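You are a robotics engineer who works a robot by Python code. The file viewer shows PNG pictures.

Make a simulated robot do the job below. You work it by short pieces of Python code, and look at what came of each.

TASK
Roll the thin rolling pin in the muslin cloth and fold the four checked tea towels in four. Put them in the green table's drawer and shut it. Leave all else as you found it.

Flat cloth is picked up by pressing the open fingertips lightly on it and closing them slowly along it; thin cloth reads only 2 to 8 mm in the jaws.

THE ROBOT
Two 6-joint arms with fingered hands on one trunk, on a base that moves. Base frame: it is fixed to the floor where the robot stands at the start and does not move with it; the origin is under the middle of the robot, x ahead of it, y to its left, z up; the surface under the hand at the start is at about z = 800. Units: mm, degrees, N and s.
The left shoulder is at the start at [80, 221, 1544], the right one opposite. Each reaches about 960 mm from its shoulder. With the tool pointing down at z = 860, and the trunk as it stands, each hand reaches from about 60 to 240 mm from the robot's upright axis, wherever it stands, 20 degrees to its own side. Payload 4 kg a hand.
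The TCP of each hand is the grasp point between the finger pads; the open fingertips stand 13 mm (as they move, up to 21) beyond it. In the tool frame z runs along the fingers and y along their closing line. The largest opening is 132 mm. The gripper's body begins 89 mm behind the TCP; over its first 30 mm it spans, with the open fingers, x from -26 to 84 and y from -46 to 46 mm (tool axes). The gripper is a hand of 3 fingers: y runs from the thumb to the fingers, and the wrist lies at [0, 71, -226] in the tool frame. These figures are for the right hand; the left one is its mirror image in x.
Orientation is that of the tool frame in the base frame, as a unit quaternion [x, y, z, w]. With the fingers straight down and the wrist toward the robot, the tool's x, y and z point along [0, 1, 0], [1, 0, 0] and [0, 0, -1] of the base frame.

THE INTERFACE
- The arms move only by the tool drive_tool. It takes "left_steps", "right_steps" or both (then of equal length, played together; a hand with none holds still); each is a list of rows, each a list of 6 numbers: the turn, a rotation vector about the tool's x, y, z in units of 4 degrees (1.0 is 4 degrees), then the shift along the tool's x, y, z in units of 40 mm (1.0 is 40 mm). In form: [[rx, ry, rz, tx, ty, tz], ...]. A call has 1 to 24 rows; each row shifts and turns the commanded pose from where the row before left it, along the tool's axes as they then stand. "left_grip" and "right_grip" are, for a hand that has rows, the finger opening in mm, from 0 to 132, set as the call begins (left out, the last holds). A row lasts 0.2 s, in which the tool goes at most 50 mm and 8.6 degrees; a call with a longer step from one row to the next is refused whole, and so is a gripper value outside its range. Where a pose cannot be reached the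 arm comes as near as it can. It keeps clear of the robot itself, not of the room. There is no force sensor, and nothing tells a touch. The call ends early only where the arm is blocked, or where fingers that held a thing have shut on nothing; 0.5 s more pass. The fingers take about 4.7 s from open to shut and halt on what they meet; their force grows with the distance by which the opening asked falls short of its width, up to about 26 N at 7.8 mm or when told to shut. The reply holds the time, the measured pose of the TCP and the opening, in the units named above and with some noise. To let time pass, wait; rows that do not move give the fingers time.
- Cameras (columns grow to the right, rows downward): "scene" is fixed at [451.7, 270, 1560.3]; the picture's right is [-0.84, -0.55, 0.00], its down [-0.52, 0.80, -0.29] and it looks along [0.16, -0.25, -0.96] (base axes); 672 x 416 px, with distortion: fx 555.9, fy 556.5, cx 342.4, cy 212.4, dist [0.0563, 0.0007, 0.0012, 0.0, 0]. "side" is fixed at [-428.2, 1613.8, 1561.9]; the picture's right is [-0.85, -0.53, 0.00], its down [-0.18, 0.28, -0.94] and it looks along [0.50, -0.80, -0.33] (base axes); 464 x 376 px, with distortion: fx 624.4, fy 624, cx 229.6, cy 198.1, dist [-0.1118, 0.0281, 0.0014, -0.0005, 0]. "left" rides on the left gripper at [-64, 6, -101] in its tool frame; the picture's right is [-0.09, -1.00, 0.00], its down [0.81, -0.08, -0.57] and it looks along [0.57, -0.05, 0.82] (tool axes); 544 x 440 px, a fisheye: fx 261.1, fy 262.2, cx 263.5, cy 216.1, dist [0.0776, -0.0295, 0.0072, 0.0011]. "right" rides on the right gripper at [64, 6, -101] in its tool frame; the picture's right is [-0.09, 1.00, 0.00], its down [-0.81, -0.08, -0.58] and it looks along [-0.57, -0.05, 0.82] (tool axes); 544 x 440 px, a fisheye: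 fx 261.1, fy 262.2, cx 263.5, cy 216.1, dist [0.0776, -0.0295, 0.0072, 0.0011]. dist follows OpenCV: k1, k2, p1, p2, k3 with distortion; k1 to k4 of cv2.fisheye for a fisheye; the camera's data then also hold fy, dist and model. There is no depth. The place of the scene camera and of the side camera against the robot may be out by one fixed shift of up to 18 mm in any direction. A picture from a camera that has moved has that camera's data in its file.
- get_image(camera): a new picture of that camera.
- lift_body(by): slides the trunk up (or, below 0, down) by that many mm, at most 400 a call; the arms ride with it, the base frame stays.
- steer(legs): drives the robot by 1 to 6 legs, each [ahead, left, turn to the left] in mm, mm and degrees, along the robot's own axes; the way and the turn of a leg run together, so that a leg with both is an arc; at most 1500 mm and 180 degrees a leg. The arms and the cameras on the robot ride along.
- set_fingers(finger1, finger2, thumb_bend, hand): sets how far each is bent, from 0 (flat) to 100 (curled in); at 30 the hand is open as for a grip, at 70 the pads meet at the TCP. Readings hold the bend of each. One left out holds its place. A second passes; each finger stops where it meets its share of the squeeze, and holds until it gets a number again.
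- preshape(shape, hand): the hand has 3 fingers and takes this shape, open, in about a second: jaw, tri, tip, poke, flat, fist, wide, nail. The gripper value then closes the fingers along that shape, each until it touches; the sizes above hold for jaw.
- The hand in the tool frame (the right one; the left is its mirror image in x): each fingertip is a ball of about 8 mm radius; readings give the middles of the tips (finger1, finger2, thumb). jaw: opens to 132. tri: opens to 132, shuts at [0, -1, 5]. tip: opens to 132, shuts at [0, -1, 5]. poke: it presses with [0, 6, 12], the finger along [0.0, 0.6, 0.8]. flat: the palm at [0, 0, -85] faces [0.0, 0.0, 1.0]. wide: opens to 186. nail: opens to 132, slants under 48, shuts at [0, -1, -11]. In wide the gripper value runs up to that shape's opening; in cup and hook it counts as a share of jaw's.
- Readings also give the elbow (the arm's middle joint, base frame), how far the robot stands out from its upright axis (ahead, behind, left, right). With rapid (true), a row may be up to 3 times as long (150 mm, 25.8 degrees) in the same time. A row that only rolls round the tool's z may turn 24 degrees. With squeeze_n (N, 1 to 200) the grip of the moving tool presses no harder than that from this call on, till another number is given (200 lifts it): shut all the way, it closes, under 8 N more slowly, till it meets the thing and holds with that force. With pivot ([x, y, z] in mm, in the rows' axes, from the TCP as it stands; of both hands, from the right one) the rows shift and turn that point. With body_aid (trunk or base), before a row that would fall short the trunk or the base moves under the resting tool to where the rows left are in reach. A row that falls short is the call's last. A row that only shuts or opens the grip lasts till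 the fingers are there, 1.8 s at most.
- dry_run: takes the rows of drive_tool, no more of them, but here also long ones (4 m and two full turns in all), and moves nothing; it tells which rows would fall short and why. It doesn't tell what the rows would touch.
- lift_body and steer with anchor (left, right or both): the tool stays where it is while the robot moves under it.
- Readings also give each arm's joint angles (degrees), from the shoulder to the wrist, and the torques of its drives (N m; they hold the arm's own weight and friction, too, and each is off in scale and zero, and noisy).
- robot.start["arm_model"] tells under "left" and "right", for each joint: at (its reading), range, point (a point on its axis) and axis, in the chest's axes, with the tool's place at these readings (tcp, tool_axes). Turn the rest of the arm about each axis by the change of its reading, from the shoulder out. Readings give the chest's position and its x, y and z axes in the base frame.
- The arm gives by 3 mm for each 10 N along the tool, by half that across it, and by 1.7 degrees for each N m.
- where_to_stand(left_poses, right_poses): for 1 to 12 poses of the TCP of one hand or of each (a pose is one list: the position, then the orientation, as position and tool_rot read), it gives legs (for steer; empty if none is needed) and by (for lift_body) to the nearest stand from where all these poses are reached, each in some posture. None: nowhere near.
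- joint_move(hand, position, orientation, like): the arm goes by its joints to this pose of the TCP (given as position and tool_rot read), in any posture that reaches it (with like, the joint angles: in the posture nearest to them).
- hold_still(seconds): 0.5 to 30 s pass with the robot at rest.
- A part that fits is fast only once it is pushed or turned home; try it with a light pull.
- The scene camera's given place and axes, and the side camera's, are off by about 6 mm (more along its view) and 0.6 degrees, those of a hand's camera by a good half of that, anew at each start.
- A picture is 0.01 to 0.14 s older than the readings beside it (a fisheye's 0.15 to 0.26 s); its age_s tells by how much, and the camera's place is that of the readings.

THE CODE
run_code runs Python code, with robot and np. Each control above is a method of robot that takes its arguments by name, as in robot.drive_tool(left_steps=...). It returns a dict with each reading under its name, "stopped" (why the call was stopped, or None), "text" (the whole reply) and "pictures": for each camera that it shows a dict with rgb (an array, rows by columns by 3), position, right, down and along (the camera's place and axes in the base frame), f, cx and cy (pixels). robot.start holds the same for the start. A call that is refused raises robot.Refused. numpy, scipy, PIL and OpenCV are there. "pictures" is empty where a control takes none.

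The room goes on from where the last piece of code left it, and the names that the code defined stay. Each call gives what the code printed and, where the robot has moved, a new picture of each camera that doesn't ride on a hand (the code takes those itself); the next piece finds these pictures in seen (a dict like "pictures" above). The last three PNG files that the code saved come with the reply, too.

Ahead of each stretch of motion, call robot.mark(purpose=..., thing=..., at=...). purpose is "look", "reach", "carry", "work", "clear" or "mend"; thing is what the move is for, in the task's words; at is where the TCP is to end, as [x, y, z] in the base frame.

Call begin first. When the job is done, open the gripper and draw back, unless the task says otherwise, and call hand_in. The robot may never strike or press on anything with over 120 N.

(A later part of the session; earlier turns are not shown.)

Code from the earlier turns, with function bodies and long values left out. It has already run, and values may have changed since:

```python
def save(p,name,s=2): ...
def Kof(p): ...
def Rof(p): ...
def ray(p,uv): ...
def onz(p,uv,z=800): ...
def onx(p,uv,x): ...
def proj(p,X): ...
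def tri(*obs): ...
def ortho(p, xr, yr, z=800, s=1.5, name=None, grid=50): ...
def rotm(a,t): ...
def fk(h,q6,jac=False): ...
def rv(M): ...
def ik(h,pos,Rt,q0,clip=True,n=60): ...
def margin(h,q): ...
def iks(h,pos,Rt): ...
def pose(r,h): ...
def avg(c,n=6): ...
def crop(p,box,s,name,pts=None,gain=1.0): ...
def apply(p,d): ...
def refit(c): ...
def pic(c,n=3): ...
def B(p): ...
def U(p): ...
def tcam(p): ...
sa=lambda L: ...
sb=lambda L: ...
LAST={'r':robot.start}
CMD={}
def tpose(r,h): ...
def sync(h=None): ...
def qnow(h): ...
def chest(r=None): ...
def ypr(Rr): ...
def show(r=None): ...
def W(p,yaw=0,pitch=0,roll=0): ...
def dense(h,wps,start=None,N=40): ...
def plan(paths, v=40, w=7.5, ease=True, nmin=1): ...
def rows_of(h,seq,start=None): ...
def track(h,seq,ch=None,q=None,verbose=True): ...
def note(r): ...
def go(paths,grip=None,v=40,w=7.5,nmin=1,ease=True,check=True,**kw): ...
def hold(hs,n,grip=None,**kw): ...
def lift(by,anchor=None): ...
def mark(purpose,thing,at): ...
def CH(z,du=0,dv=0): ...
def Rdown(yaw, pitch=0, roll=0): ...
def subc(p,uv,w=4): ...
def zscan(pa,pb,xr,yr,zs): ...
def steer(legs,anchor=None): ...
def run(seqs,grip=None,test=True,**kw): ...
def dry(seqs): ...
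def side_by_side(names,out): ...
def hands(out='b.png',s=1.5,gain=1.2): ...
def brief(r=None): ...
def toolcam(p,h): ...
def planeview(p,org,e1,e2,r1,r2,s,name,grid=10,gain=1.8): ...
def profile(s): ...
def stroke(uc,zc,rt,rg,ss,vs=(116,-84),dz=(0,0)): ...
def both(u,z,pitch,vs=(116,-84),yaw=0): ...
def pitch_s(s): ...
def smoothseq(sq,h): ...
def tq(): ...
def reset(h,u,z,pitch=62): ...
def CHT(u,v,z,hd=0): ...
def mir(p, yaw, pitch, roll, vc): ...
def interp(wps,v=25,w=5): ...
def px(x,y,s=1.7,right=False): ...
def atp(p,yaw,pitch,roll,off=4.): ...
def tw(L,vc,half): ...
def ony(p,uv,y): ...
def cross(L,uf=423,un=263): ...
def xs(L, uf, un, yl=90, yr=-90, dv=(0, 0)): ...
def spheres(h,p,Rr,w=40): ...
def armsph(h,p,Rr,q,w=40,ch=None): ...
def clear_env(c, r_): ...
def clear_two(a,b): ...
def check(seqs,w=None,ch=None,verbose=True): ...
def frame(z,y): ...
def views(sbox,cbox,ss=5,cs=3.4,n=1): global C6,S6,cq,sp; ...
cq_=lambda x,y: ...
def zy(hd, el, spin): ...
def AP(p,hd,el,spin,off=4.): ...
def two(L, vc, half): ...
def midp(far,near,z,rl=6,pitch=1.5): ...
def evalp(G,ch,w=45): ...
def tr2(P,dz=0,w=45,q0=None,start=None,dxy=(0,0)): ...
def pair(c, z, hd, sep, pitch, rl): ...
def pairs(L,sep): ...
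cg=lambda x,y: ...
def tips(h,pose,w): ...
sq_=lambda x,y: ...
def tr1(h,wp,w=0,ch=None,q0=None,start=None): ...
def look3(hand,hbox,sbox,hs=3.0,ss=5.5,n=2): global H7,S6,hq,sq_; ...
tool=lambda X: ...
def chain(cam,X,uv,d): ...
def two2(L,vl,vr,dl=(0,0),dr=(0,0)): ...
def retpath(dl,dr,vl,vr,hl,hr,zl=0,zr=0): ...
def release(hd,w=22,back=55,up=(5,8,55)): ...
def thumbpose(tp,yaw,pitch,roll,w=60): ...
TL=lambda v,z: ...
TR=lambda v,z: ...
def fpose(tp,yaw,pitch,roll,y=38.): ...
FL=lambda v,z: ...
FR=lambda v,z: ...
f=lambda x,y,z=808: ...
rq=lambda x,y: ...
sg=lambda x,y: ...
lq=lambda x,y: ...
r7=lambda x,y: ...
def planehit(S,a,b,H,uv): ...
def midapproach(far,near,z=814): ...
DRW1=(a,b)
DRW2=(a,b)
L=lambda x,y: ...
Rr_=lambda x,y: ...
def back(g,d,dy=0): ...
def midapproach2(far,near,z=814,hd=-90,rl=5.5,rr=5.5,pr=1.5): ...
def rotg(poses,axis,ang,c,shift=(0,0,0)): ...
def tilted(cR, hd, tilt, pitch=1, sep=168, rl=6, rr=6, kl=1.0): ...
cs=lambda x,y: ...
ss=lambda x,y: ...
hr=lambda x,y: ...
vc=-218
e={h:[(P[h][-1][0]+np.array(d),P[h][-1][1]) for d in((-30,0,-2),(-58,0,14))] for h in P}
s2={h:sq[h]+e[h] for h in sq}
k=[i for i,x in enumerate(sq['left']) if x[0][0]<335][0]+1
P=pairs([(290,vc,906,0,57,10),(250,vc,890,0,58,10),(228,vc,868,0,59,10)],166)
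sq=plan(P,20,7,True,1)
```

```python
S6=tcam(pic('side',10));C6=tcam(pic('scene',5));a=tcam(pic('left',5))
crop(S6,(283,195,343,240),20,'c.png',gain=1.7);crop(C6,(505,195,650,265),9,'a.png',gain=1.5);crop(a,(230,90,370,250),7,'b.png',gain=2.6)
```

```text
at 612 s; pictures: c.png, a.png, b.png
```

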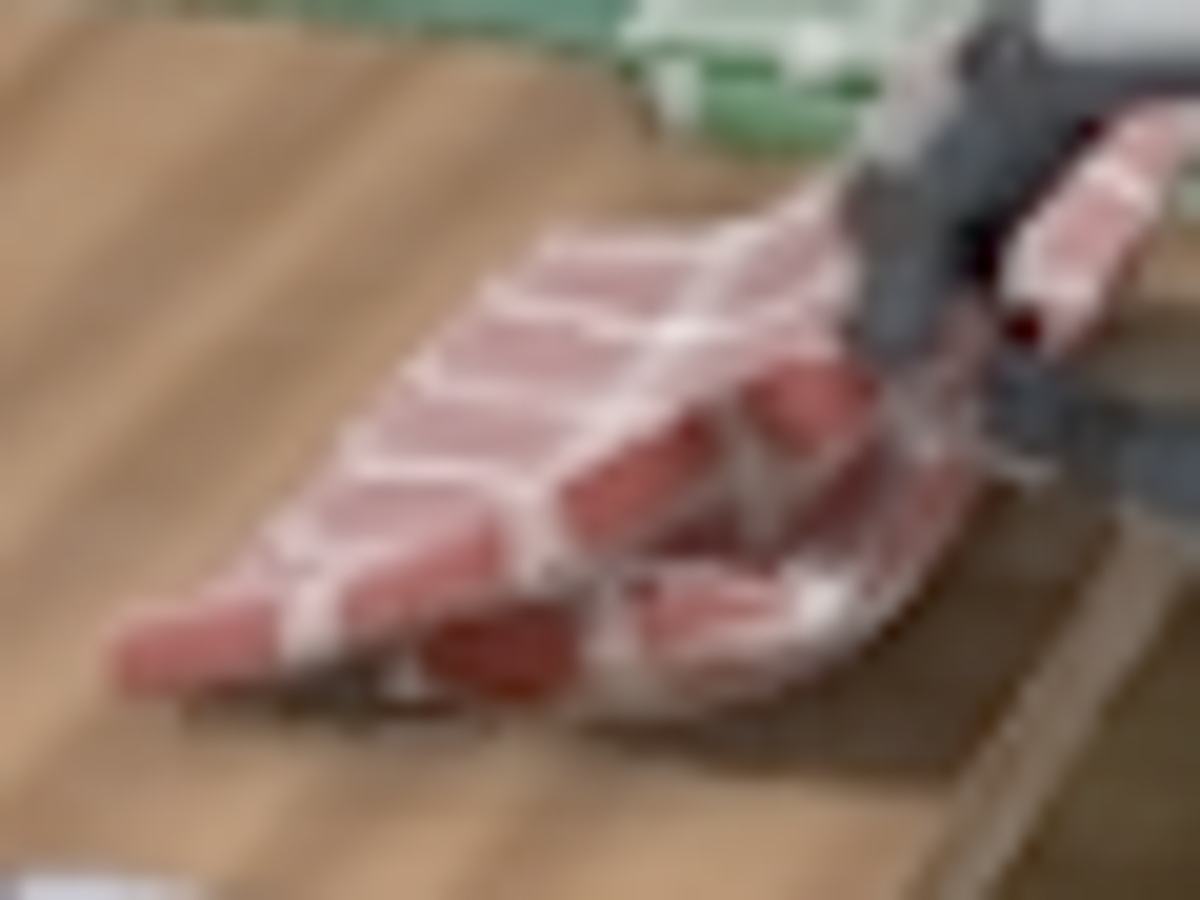

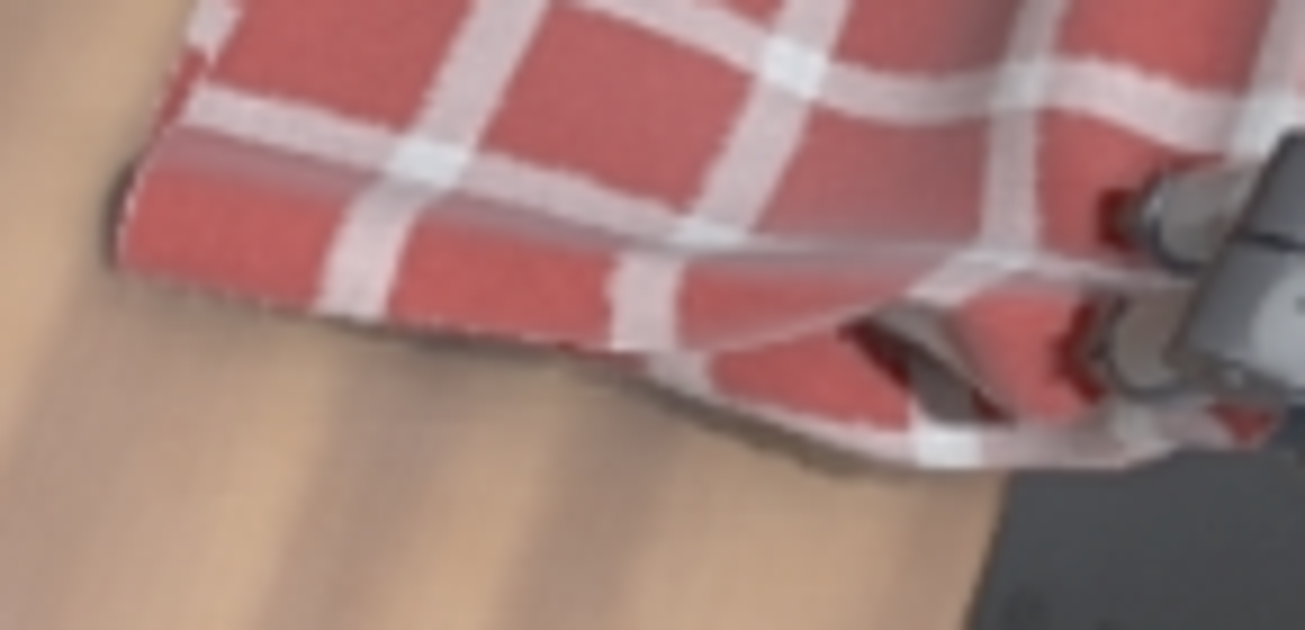

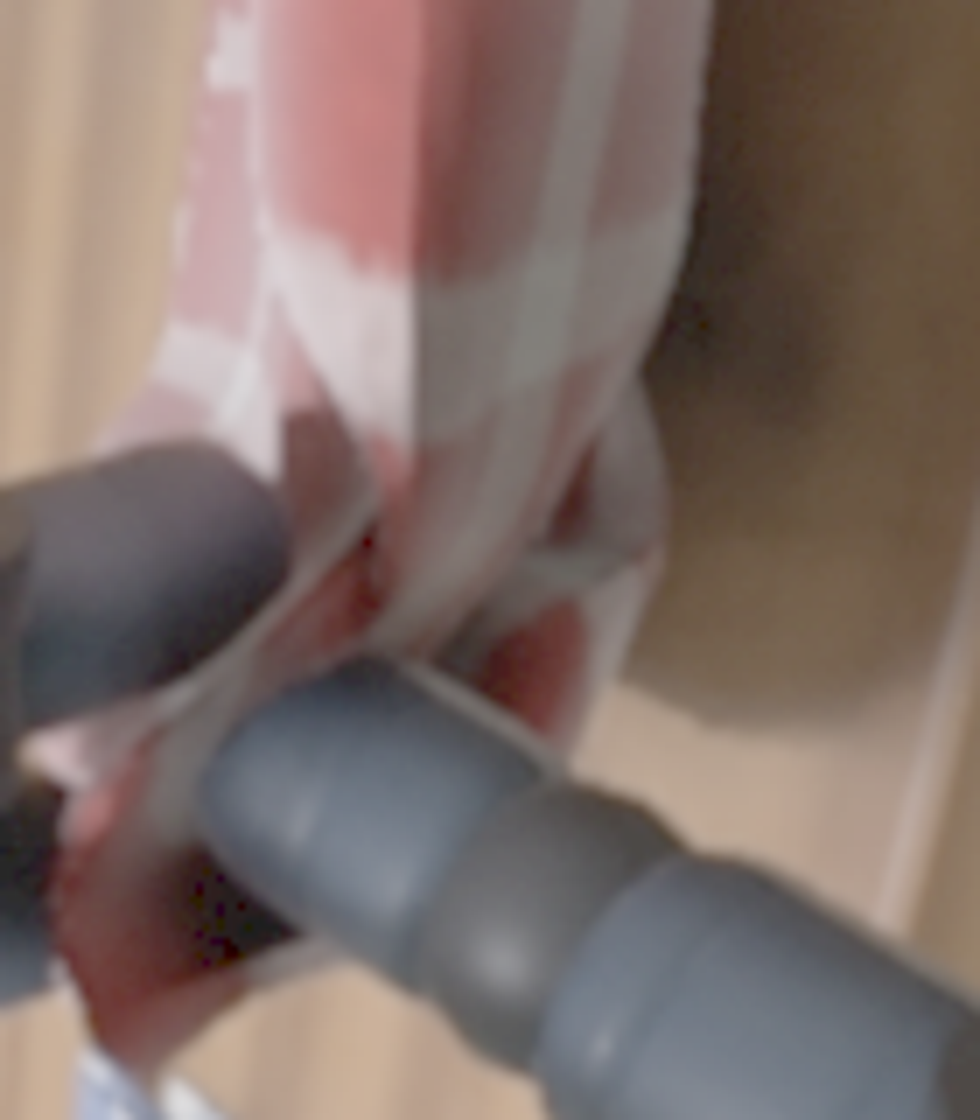

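```python
P=pairs([(218,vc,846,0,60,10),(217,vc,830,0,60,10)],168)
P['right']=[(p_+np.array([9,0,0]),R_) for k,(p_,R_) in enumerate(P['right'])]
sq=plan(P,16,7,True,1);o=check(sq,{'left':8,'right':2})
run(sq)
mark('clear','red checked tea towel',CMD['left'][0]+np.array([-58,0,14]))
hold(['left','right'],1,{'left':30,'right':30})
P={h:[(CMD[h][0]+np.array(d),CMD[h][1]) for d in((-30,0,-1),(-56,0,14))] for h in('left','right')}
sq=plan(P,18,7,True,1);check(sq,{'left':30,'right':30});run(sq)
a,b=hands();S6=tcam(pic('side',5));crop(S6,(275,170,365,250),12,'c.png',gain=1.5)
C6=tcam(pic('scene',3));ortho(C6,(160,420),(-420,-20),805,3,'a.png')
```

```text
{'left': {'err': 0.1, 'marg': 35, 'step': 5, 'env': 11, 'qend': [-66, -28, 82, -22, -41, 73]}, 'right': {'err': 0.1, 'marg': 35, 'step': 5, 'env': 12, 'qend': [-60, -28, 82, -20, -39, 66]}, 'two': 35}
{'left': {'err': 0.1, 'marg': 11, 'step': 9, 'env': 14, 'qend': [-96, -31, 86, -26, -52, 104]}, 'right': {'err': 0.1, 'marg': 16, 'step': 9, 'env': 6, 'qend': [-91, -32, 86, -26, -50, 99]}, 'two': 36}
at 618 s; pictures: scene, side, b.png, c.png, a.png
```

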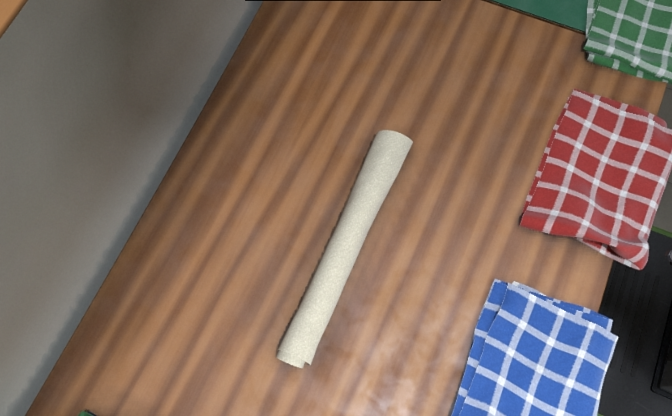

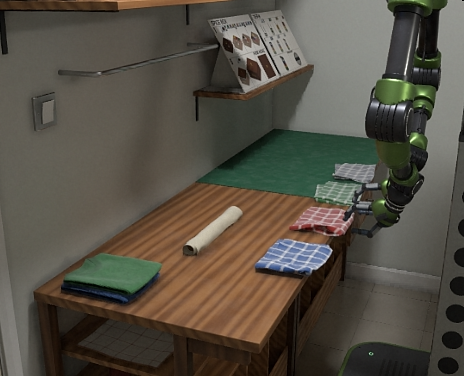

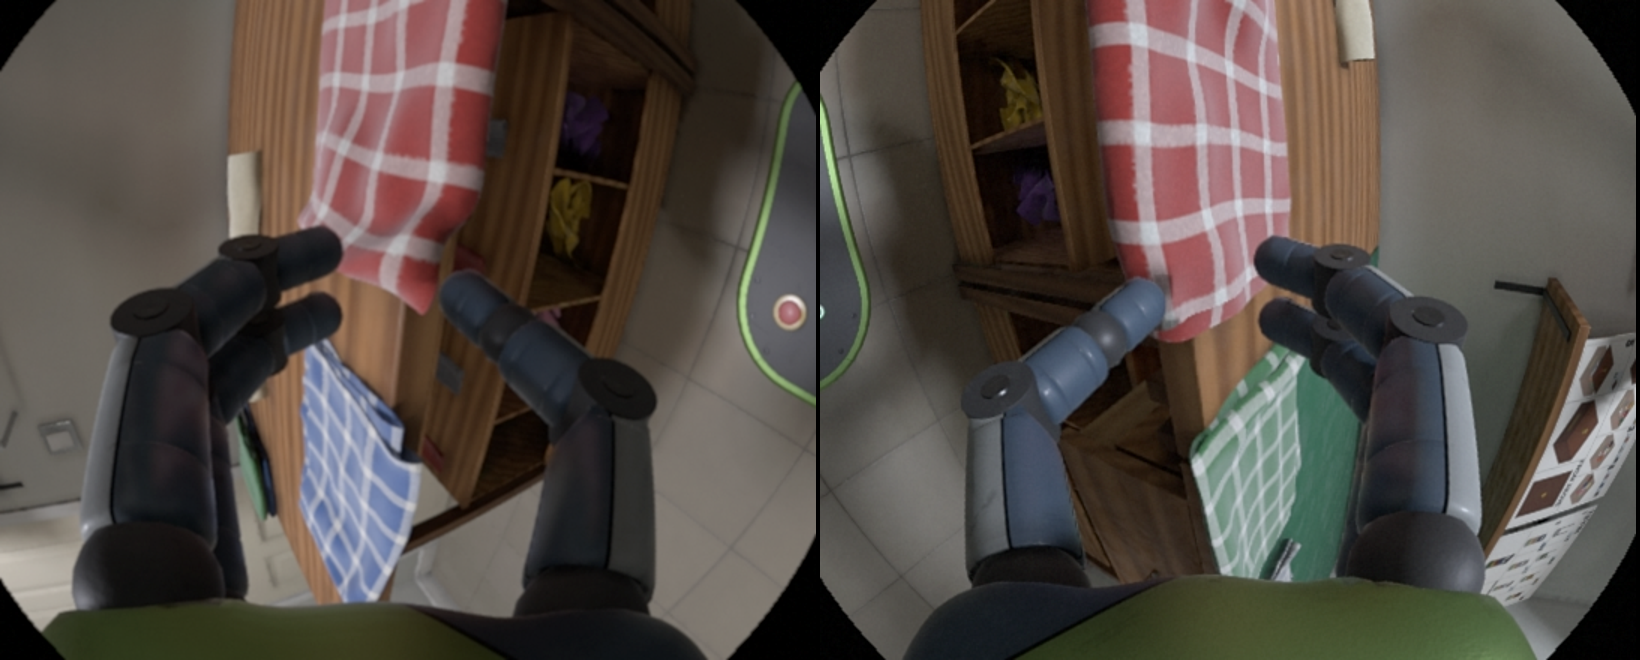

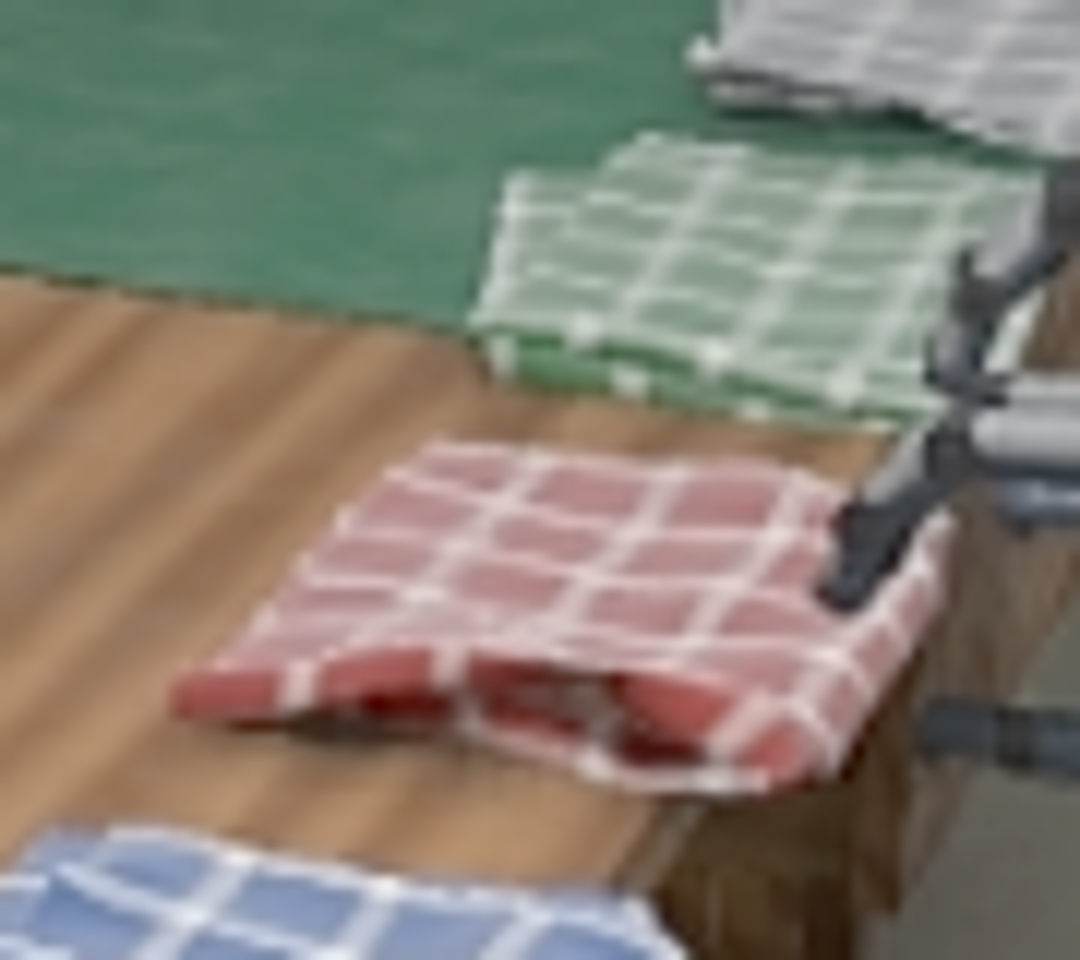

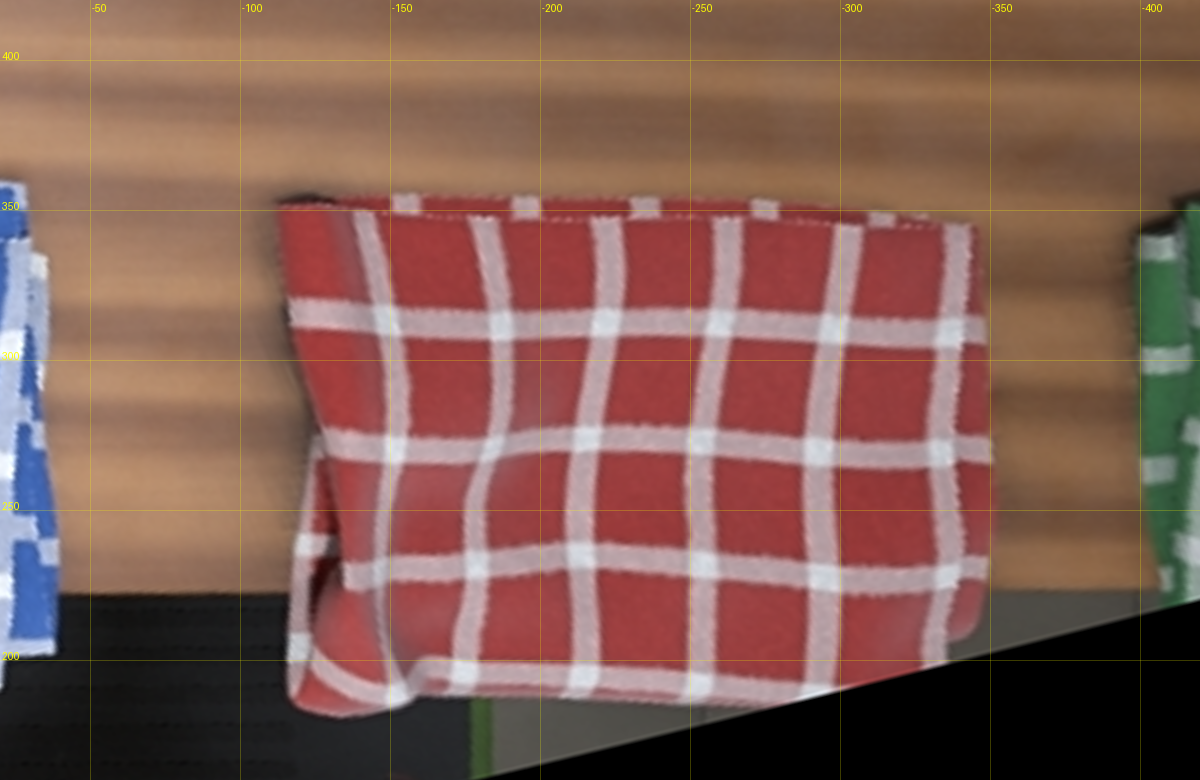

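```python
print(LAST['r']['text'][:1500])
print(ony(S6,(441,150),-215+70),ony(S6,(432,280),-215+70))
print(robot.start['arm_model']['right'])
```

```text
time_s: 617.5
left_position: [179.1, -104.3, 845.6]
left_tool_rot: [0.589, 0.634, 0.331, 0.377]
left_width: 29.1
left_shape: jaw
left_bend: [61.0, 61.0, 62.0]
left_fingertips: [[-12.3, 22.9, 4.7], [12.0, 22.9, 5.4], [-0.2, -23.1, 4.4]]
left_joint angles: [-96.9, -30.8, 0.0, 86.4, -25.4, -52.8, 104.4]
left_joint torques: [-1.64, -4.09, -0.39, 3.03, -0.51, -0.11, 0.04]
left_elbow: [5.0, 168.0, 1244.0]
right_position: [217.9, -270.0, 846.0]
right_tool_rot: [0.524, 0.687, 0.428, 0.263]
right_width: 30.9
right_shape: jaw
right_bend: [61.0, 61.0, 61.0]
right_fingertips: [[12.4, 22.4, 4.7], [-11.8, 23.4, 5.1], [0.2, -24.1, 3.4]]
right_joint angles: [-91.3, -31.7, 0.0, 86.7, -25.6, -50.3, 99.3]
right_joint torques: [1.9, -2.76, -0.14, 5.17, -0.79, 0.21, 0.12]
right_elbow: [119.0, -589.0, 1246.0]
left joints allow a turn about the tool's z of: [80.0, -40.0]
right joints allow a turn about the tool's z of: [30.0, -90.0]
trunk travel left (down, up): [-838.0, 2.0]
robot x, y, heading: [-31.9, -224.1, 10.0]
stands out: [290.0, 290.0, 460.0, 460.0]
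chest position: [-27.9, -222.9, 1585.0]
chest axes: [[0.9857, 0.1686, -0.0004], [-0.1686, 0.9857, 0.0], [0.0004, 0.0001, 1.0]]
[[ -81.2 -145.  1104. ]] [[-102.4 -145.   694.5]]
{'at': [-14.38, 34.03, 0.0, 43.12, 10.16, -115.75, 15.57], 'range': [[-107.0, 107.0], [-66.0, 124.0], [0.0, 0.0], [2.0, 147.0], [-164.0, 164.0], [-115.0, 115.0], [-172.0, 172.0]], 'point': [[74.4, -220.9, 104.0], [74.7, -220.9, 0.4], [136.0, -205.2, -92.6], [309.5, -160.9, -288.3], [404.9, -136.5, -349.3], [624.7, -80.2, -400.3], [580.0, -80.2, -454.2]], 'axis': [[0.0034, 0.0, -1.0], [0.2483, -0.9687, 0.0008], [0.0, 0.0, 0.0], [0.2483, -0.9687, 0.0008], [0.9452, 0.2421, -0.2191], [0.2071, -0.9632, -0.1713], [-0.6381, -0.0003, -0.77]], 'slides': [False, False, False, False, False, False, False], 'tcp': [555.4, -80.2, -626.3], 'tool_axes': [[-0.0004, 1.0, 0.0], [1.0, 0.0004, 0.0061], [0.0061, 0.0, -1.0]]}
at 618 s; pictures: none, as the robot has not moved
```

```python
qr=qnow('right');ql=qnow('left')
for cu,cv,cz in((-400,-680,1390),(-400,-650,1360),(-440,-660,1340)):
    ch=CHT(cu,cv,cz);c0=chest()[0];d=np.array([cu,cv,cz])-c0
    print('stand',cu,cv,cz)
    st=(CMD['right'][0]+d,CMD['right'][1])
    for el in(-12,-22):
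        print(' pull',el,tr1('right',[AP((120,-740,715),3,el,0),AP((189,-740,702),3,el,0),AP((0,-740,702),3,el,0),AP((-120,-740,702),3,el,0),AP((-230,-740,702),3,el,0)],20,ch,qr,st))
    for h,q in(('left',ql),('right',qr)):
        st=(CMD[h][0]+d,CMD[h][1])
        for vc in(-531,-805):
            print(' ',h,vc,tr1(h,pairs([(170,vc,830,0,58,10),(225,vc,826,0,58,10),(200,vc,980,0,50,10),(170,-722,900,0,50,10),(190,-722,770,0,50,10),(40,-722,650,0,55,10)],166)[h],10,ch,q,st))
```

```text
stand -400 -680 1390
 pull -12 (121.6, [43, 58, 63, 56, 56, 46, 36, 13, 0, 0], [-107, -19, 79, -28, -87, 139], 16, [-376.0, -719.0, 819.0])
 pull -22 (83.0, [42, 58, 63, 63, 56, 46, 41, 22, 2, 0], [-107, -24, 89, -24, -81, 129], 13, [-372.0, -732.0, 854.0])
  left -531 (0.3, [36, 35, 36, 37, 19, 1, 9, 17, 27, 39, 51, 55], [-33, -11, 77, -2, -49, 26], 5, [-105.0, -599.0, 838.0])
  left -805 (0.1, [45, 39, 40, 42, 24, 7, 11, 17, 27, 39, 51, 55], [-33, -11, 77, -2, -49, 26], 5, [-105.0, -599.0, 838.0])
  right -531 (0.2, [47, 39, 41, 42, 24, 8, 11, 15, 26, 37, 50, 50], [-15, -16, 80, 5, -49, 4], 5, [-105.0, -845.0, 838.0])
  right -805 (0.3, [37, 36, 37, 37, 19, 1, 8, 15, 26, 37, 50, 50], [-15, -16, 80, 5, -49, 4], 5, [-105.0, -845.0, 838.0])
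stand -400 -650 1360
 pull -12 (151.9, [40, 53, 58, 63, 51, 41, 36, 13, 0, 0], [-107, -24, 88, -23, -95, 145], 16, [-372.0, -704.0, 819.0])
 pull -22 (115.6, [40, 54, 59, 64, 51, 40, 35, 24, 0, 0], [-107, -29, 98, -21, -88, 135], 13, [-366.0, -723.0, 854.0])
  left -531 (20.6, [36, 31, 32, 33, 14, 0, 4, 12, 23, 34, 46, 55], [-38, -11, 82, -3, -55, 32], 5, [-105.0, -599.0, 838.0])
  left -805 (0.3, [46, 34, 36, 37, 20, 3, 7, 12, 23, 34, 46, 55], [-38, -11, 82, -3, -55, 32], 5, [-105.0, -599.0, 838.0])
  right -531 (0.3, [44, 34, 35, 36, 19, 2, 5, 10, 21, 31, 45, 47], [-7, -19, 89, 7, -54, -4], 5, [-105.0, -845.0, 838.0])
  right -805 (23.6, [36, 30, 31, 32, 14, 0, 2, 10, 21, 31, 45, 47], [-7, -19, 89, 7, -54, -4], 5, [-105.0, -845.0, 838.0])
stand -440 -660 1340
 pull -12 (82.0, [41, 58, 63, 66, 55, 44, 38, 30, 7, 0], [-107, -29, 95, -32, -88, 129], 16, [-405.0, -736.0, 819.0])
 pull -22 (30.4, [42, 59, 63, 65, 56, 44, 38, 34, 17, 0], [-107, -32, 103, -26, -82, 117], 13, [-402.0, -745.0, 854.0])
  left -531 (26.6, [38, 28, 29, 30, 13, 0, 2, 10, 21, 32, 43, 57], [-32, -9, 83, -1, -58, 25], 5, [-105.0, -599.0, 838.0])
  left -805 (0.2, [46, 32, 34, 36, 19, 3, 6, 10, 21, 32, 43, 57], [-32, -9, 83, -1, -58, 25], 5, [-105.0, -599.0, 838.0])
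  right -531 (0.2, [45, 32, 34, 36, 18, 2, 4, 8, 18, 29, 41, 51], [-8, -15, 89, 7, -59, -2], 5, [-105.0, -845.0, 838.0])
  right -805 (27.7, [38, 28, 29, 30, 12, 0, 1, 8, 18, 29, 41, 51], [-8, -15, 89, 7, -59, -2], 5, [-105.0, -845.0, 838.0])
at 618 s; pictures: none, as the robot has not moved
```

```python
for cu,cv,cz in((-480,-670,1370),(-490,-670,1345),(-500,-660,1360)):
    ch=CHT(cu,cv,cz);c0=chest()[0];d=np.array([cu,cv,cz])-c0
    print('stand',cu,cv,cz)
    st=(CMD['right'][0]+d,CMD['right'][1])
    for el in(-22,):
        print(' pull',el,tr1('right',[AP((120,-740,715),3,el,0),AP((189,-740,702),3,el,0),AP((0,-740,702),3,el,0),AP((-120,-740,702),3,el,0),AP((-210,-740,702),3,-30,0)],20,ch,qr,st))
    for h,q in(('left',ql),('right',qr)):
        st=(CMD[h][0]+d,CMD[h][1])
        for vc in(-531,-805):
            print(' ',h,vc,tr1(h,pairs([(170,vc,830,0,60,10),(225,vc,826,0,60,10),(230,vc,970,0,66,10),(150,-722,930,0,62,10),(180,-722,770,0,55,10),(40,-722,650,0,55,10)],166)[h],10,ch,q,st))
```

```text
stand -480 -670 1370
 pull -22 (0.3, [45, 67, 63, 53, 64, 52, 45, 40, 37, 28], [-79, -31, 101, -21, -67, 84], 13, [-373.0, -749.0, 878.0])
  left -531 (0.3, [41, 37, 38, 40, 32, 25, 25, 25, 34, 44, 52, 62], [-27, -2, 71, 1, -53, 19], 5, [-105.0, -599.0, 838.0])
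  left -805 (0.2, [49, 41, 43, 46, 38, 30, 27, 25, 34, 44, 52, 62], [-27, -2, 71, 1, -53, 19], 5, [-105.0, -599.0, 838.0])
  right -531 (0.2, [50, 42, 44, 46, 38, 30, 26, 24, 33, 42, 50, 59], [-9, -7, 76, 7, -54, -2], 5, [-105.0, -845.0, 838.0])
  right -805 (0.3, [41, 37, 38, 40, 32, 25, 24, 24, 33, 42, 50, 59], [-9, -7, 76, 7, -54, -2], 5, [-105.0, -845.0, 838.0])
stand -490 -670 1345
 pull -22 (0.3, [45, 63, 65, 58, 64, 51, 45, 39, 36, 32], [-75, -33, 107, -20, -69, 79], 13, [-373.0, -749.0, 878.0])
  left -531 (0.3, [41, 33, 34, 36, 29, 22, 21, 22, 31, 41, 48, 58], [-26, -2, 76, 1, -57, 18], 5, [-105.0, -599.0, 838.0])
  left -805 (0.2, [48, 38, 40, 43, 34, 27, 24, 22, 31, 41, 48, 58], [-26, -2, 76, 1, -57, 18], 5, [-105.0, -599.0, 838.0])
  right -531 (0.2, [49, 38, 40, 43, 35, 27, 23, 20, 29, 38, 46, 56], [-9, -7, 81, 6, -59, -1], 5, [-105.0, -845.0, 838.0])
  right -805 (0.3, [42, 33, 34, 36, 29, 22, 21, 20, 29, 38, 46, 56], [-9, -7, 81, 6, -59, -1], 5, [-105.0, -845.0, 838.0])
stand -500 -660 1360
 pull -22 (0.3, [46, 66, 62, 52, 66, 53, 46, 39, 36, 33], [-70, -33, 104, -20, -65, 75], 13, [-373.0, -749.0, 878.0])
  left -531 (0.3, [42, 36, 37, 39, 32, 25, 24, 25, 34, 44, 51, 61], [-27, 1, 70, 1, -54, 19], 5, [-105.0, -599.0, 838.0])
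  left -805 (0.2, [51, 41, 44, 47, 38, 30, 27, 25, 34, 44, 51, 61], [-27, 1, 70, 1, -54, 19], 5, [-105.0, -599.0, 838.0])
  right -531 (0.2, [50, 41, 43, 46, 37, 30, 26, 23, 32, 41, 49, 59], [-6, -5, 76, 7, -56, -4], 5, [-105.0, -845.0, 838.0])
  right -805 (0.3, [43, 36, 37, 39, 32, 25, 23, 23, 32, 41, 49, 59], [-6, -5, 76, 7, -56, -4], 5, [-105.0, -845.0, 838.0])
at 618 s; pictures: none, as the robot has not moved
```

```python
c0,Rc=chest();hd0=np.arctan2(Rc[1,0],Rc[0,0]);print(np.degrees(hd0))
def goto(u,v):
    c0,Rc=chest();d=Rc[:2,:2].T@(np.array([u,v])-c0[:2]);hd=np.degrees(np.arctan2(Rc[1,0],Rc[0,0]))
    return steer([[float(d[0]),float(d[1]),0]])
mark('reach',"green table's drawer",(115,-730,712))
goto(-480,-670);lift(-215);print(chest()[0],CMD['left'][0],CMD['right'][0])
P={'right':[AP((-40,-740,690),3,-25,0),AP((115,-730,716),2,-20,0)],'left':[atp((-100,-530,760),0,60,-10),atp((40,-480,880),0,60,-10)]}
sq=plan(P,40,8,True,1);check(sq,{'left':40,'right':44});print(dry(sq))
run(sq,{'right':44,'left':48})
a,b=hands()
```

```text
-0.09371913452587748
[-480.5 -671.7 1370.7] [-255.6 -587.5  630.1] [-245.5 -757.4  630.7]
{'left': {'err': 0.2, 'marg': 21, 'step': 22, 'env': 182, 'qend': [2, -14, 120, 8, -87, -9]}, 'right': {'err': 0.2, 'marg': 28, 'step': 16, 'env': 83, 'qend': [-25, 1, 72, -16, -46, 32]}, 'two': 39}
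[]
at 627 s; pictures: scene, side, b.png
```

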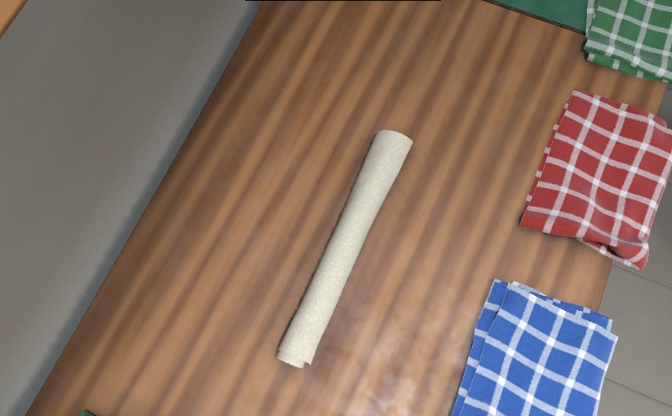

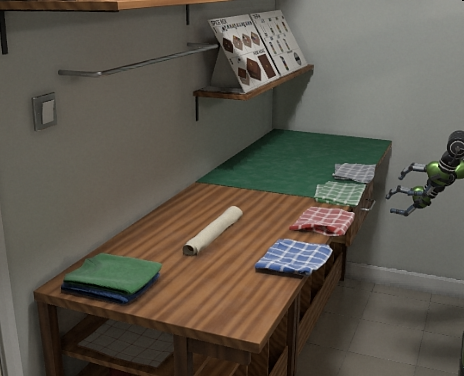

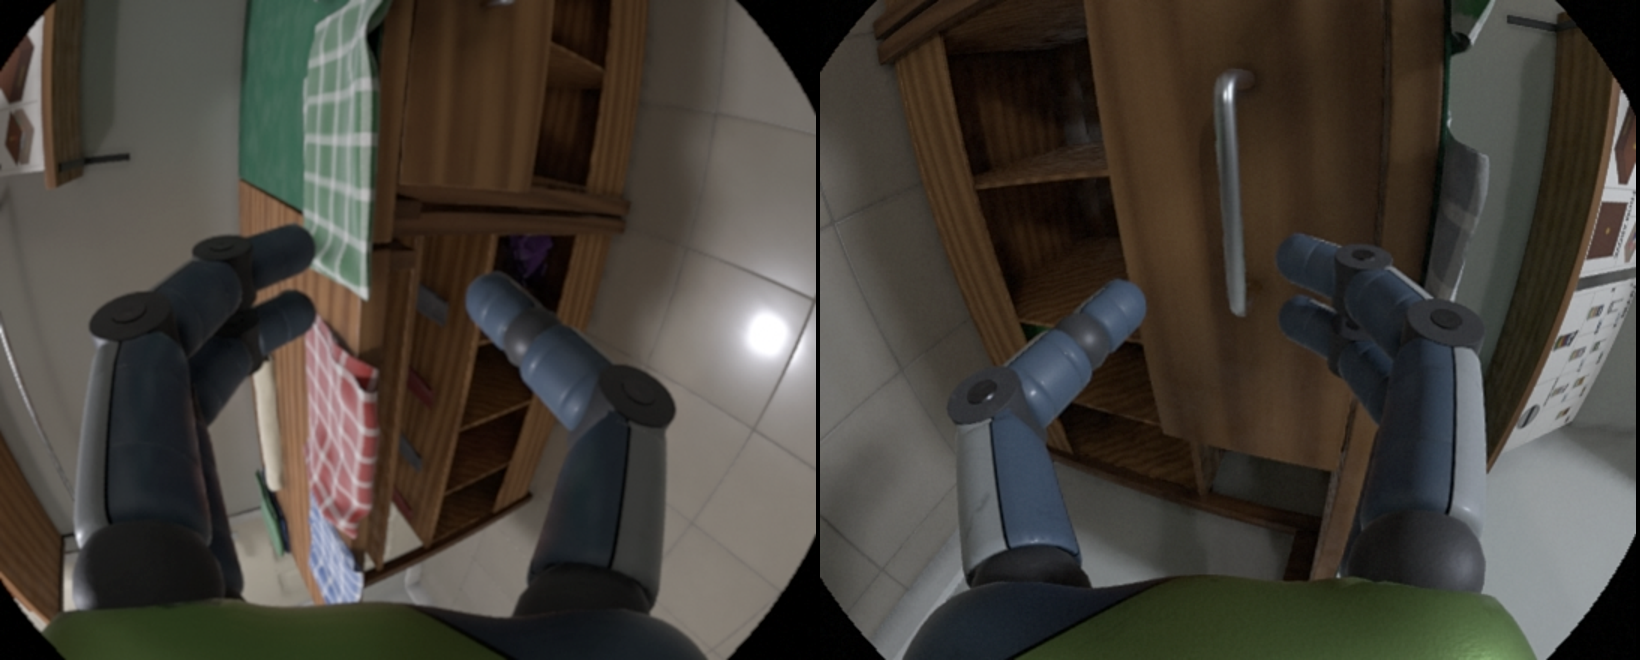

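```python
a2,b2=DRW2;a1,b1=DRW1;DRW3=(a,b)
print('cornerR',tri((a2,L(610,152)),(b2,Rr_(995,91)),(a1,L(697,158)),(b,Rr_(1238,308))))
print('cornerL',tri((a2,L(574,315)),(b,Rr_(1226,80))))
print('footL',tri((a2,L(537,305)),(b,Rr_(1248,80))))
for pt in((1226,120),(1229,200),(1236,290)):print(onx(b,Rr_(*pt),184))
print('front edges: top',onx(b,Rr_(1382,100),217),onx(b,Rr_(1332,472),217),'bottom',onx(b,Rr_(1097,100),217),onx(b,Rr_(1163,432),217))
print('left end',onx(a,L(400,185),217),onx(a,L(530,190),217))
print('width bar',onx(b,Rr_(1219,200),184),onx(b,Rr_(1239,200),184))
```

```text
cornerR (array([ 189. , -782.5,  697.6]), [0.9, 2.0, 2.7, 1.5])
cornerL (array([ 186.9, -668. ,  698.8]), [2.2, 2.2])
footL (array([ 217.7, -665.6,  701. ]), [0.4, 0.4])
[[ 184.  -683.2  699.5]]
[[ 184.  -719.5  698.2]]
[[ 184.  -766.8  698.8]]
front edges: top [[ 217.  -675.7  765.3]] [[ 217.  -943.7  762.5]] bottom [[ 217.  -666.7  610.1]] [[ 217. -940.  609.]]
left end [[ 217.  -499.   770.1]] [[ 217.  -502.9  610.5]]
width bar [[ 184.  -719.6  693.3]] [[ 184.  -719.4  703.1]]
at 627 s; pictures: none, as the robot has not moved
```

```python
G=AP((194,-727,697),1,-11,0)
P={'right':[AP((160,-727,704),1,-13,0),G]}
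sq=plan(P,20,6,True,1);check(sq,{'right':30,'left':48});print(tips('right',G,30))
print(tr1('right',[AP((0,-727,697),1,-14,0),AP((-120,-727,697),1,-20,0),AP((-210,-727,697),1,-28,0)],5,None,track('right',sq['right'],None,verbose=False)[0][-1],G))
mark('reach',"green table's drawer",G[0])
run(sq,{'right':30})
b=tcam(pic('right'));crop(b,(130,20,430,320),3,'a.png',gain=1.6)
```

```text
{'right': {'err': 0.0, 'marg': 38, 'step': 7, 'env': 10, 'qend': [-23, 18, 40, -34, -24, 49]}, 'two': 146}
[[ 199. -715.  719.]
 [ 200. -739.  719.]
 [ 190. -727.  674.]
 [ 163. -728.  664.]
 [ 136. -728.  654.]]
(0.2, [62, 54, 48, 43, 37, 26], [-81, -28, 98, -23, -68, 89], 45, [-379.0, -730.0, 867.0])
at 629 s; pictures: scene, side, a.png
```

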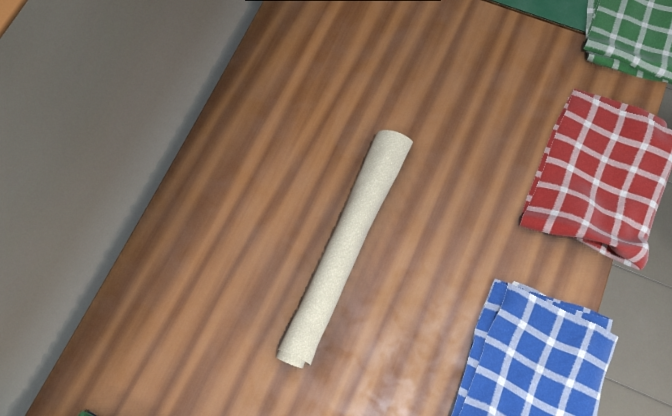

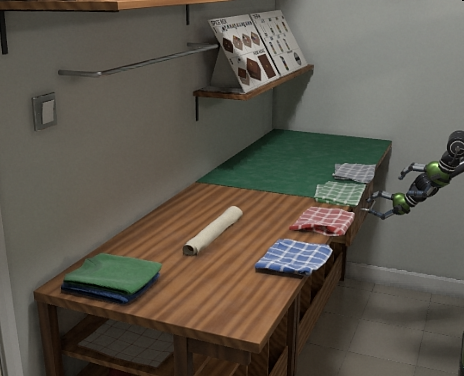

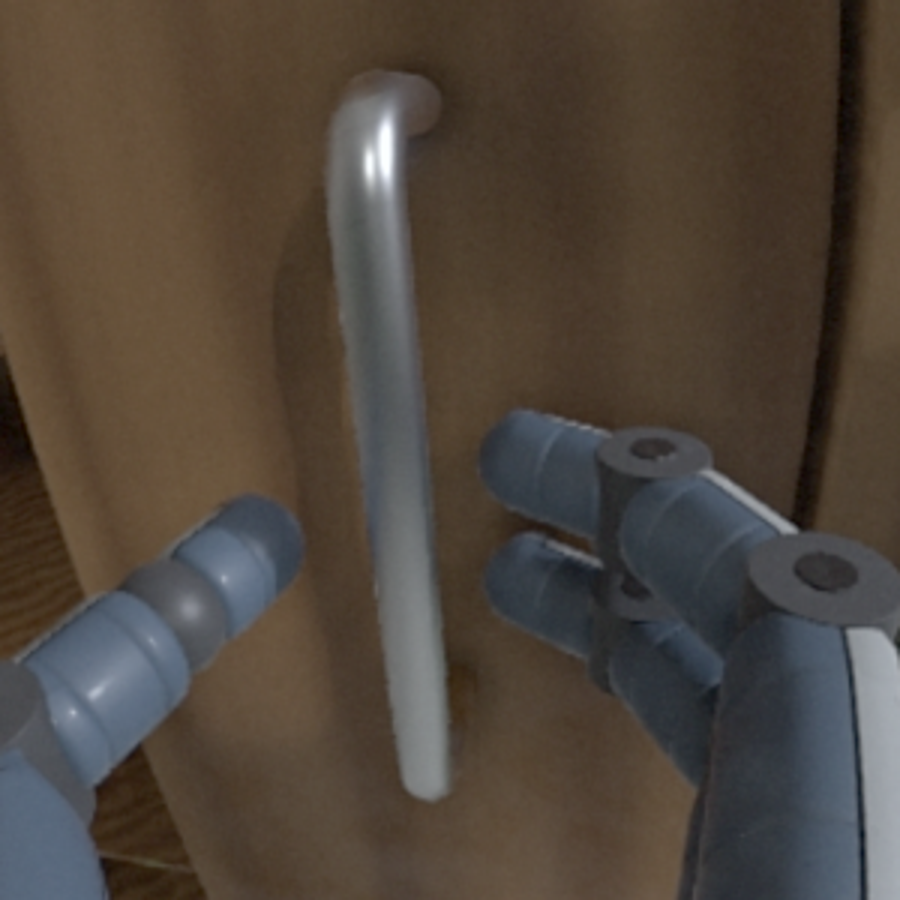

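```python
mark('work',"green table's drawer",(-60,-727,697))
r=hold(['right'],1,{'right':0});print(r['right_width'],tpose(r,'right')[0])
us=[190,183,172,157,139,119,97,75,53,31,9,-11,-28,-40,-46]
el=lambda u:np.interp(u,[-210,-120,0,194],[-27,-20,-15,-11])
sq={'right':[AP((u,-727,697),1,el(u),0) for u in us]}
r=run(sq);print(r['right_width'],tpose(r,'right')[0],CMD['right'][0],r['right_joint torques'])
a,b=hands();S6=tcam(pic('side',4));crop(S6,(320,140,464,290),7,'c.png',gain=1.7)
```

```text
0.0 [ 193.3 -727.9  696.3]
0.0 [ -45.1 -726.8  696.1] [ -49.8 -727.1  698.2] [-0.37, -2.88, -0.36, 5.57, -0.64, -0.41, 0.47]
at 635 s; pictures: scene, side, b.png, c.png
```

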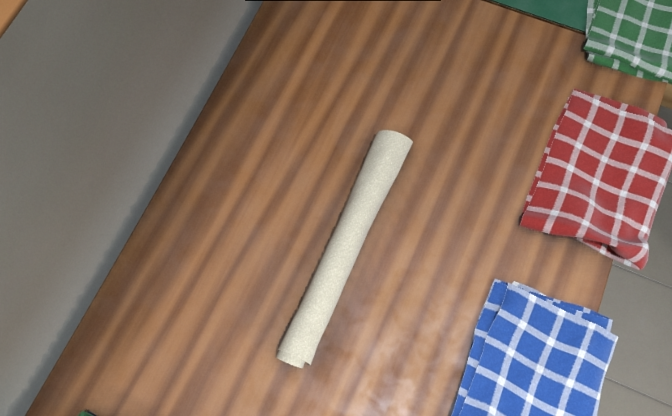

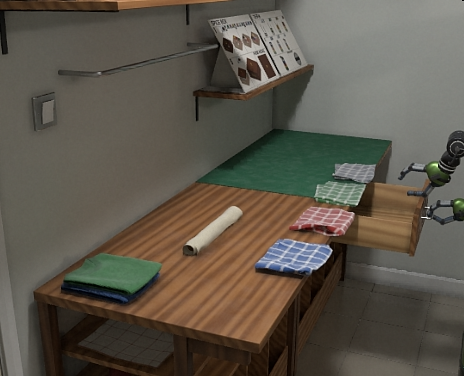

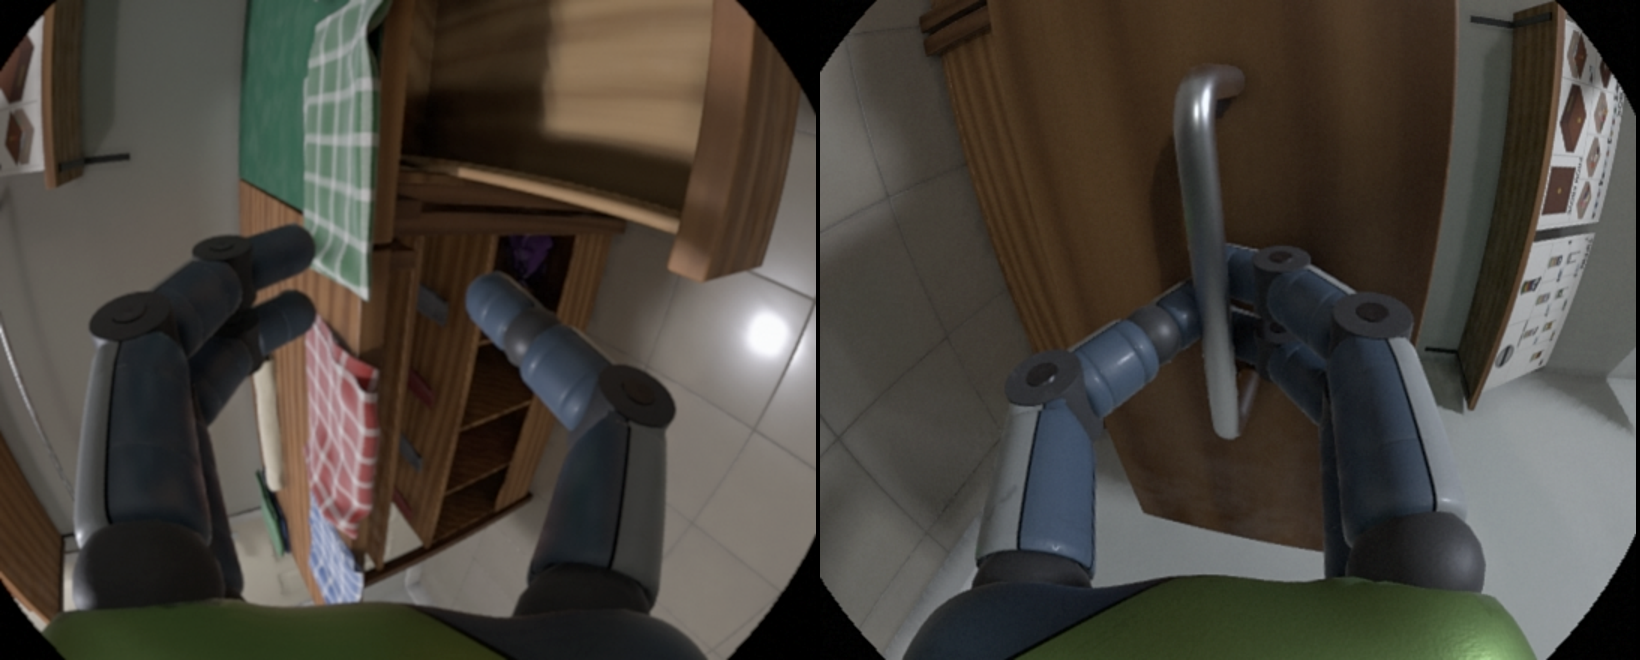

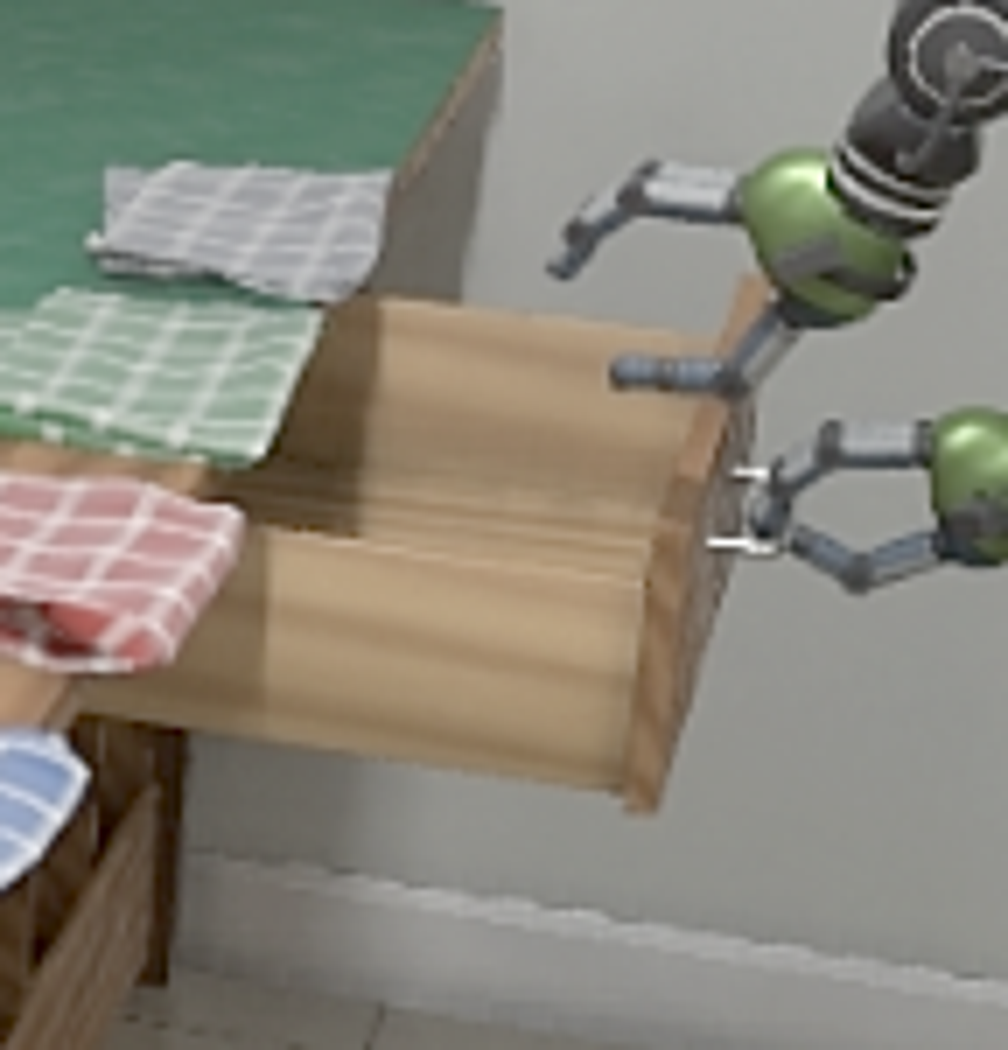

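```python
a=tcam(pic('left',6));crop(a,(230,0,540,200),4.6,'a.png',gain=2.6)
s7=lambda x,y:(320+x/7-.5,140+y/7-.5)
print('front top-left inner corner',tri((a,L(670,268)),(S6,s7(680,478))),'outer',tri((a,L(705,280)),(S6,s7(702,482))))
print('side wall top at front',tri((a,L(680,222)),(S6,s7(645,580))))
print('near wall bottom',ony(S6,s7(625,792),-512),'far wall top',ony(S6,s7(600,322),-930),'far floor junction',ony(S6,s7(500,497),-925),ony(S6,s7(500,520),-925))
for pt in((432,10),(430,80),(425,130)):print(onz(a,L(*pt),622))
DRW4=(a,S6)
```

```text
front top-left inner corner (array([  -7.5, -502.7,  793.8]), [0.5, 0.5]) outer (array([ -19.9, -503.1,  792.9]), [1.7, 1.7])
side wall top at front (array([   9.4, -516.1,  732.6]), [4.2, 4.2])
near wall bottom [[   2.9 -512.   613.1]] far wall top [[  79.2 -930.   735.4]] far floor junction [[ 128.  -925.   616.5]] [[ 126.6 -925.   601.5]]
[[ 414.3 -727.   622. ]]
[[ 403.1 -625.4  622. ]]
[[ 403.1 -556.8  622. ]]
at 635 s; pictures: a.png
```

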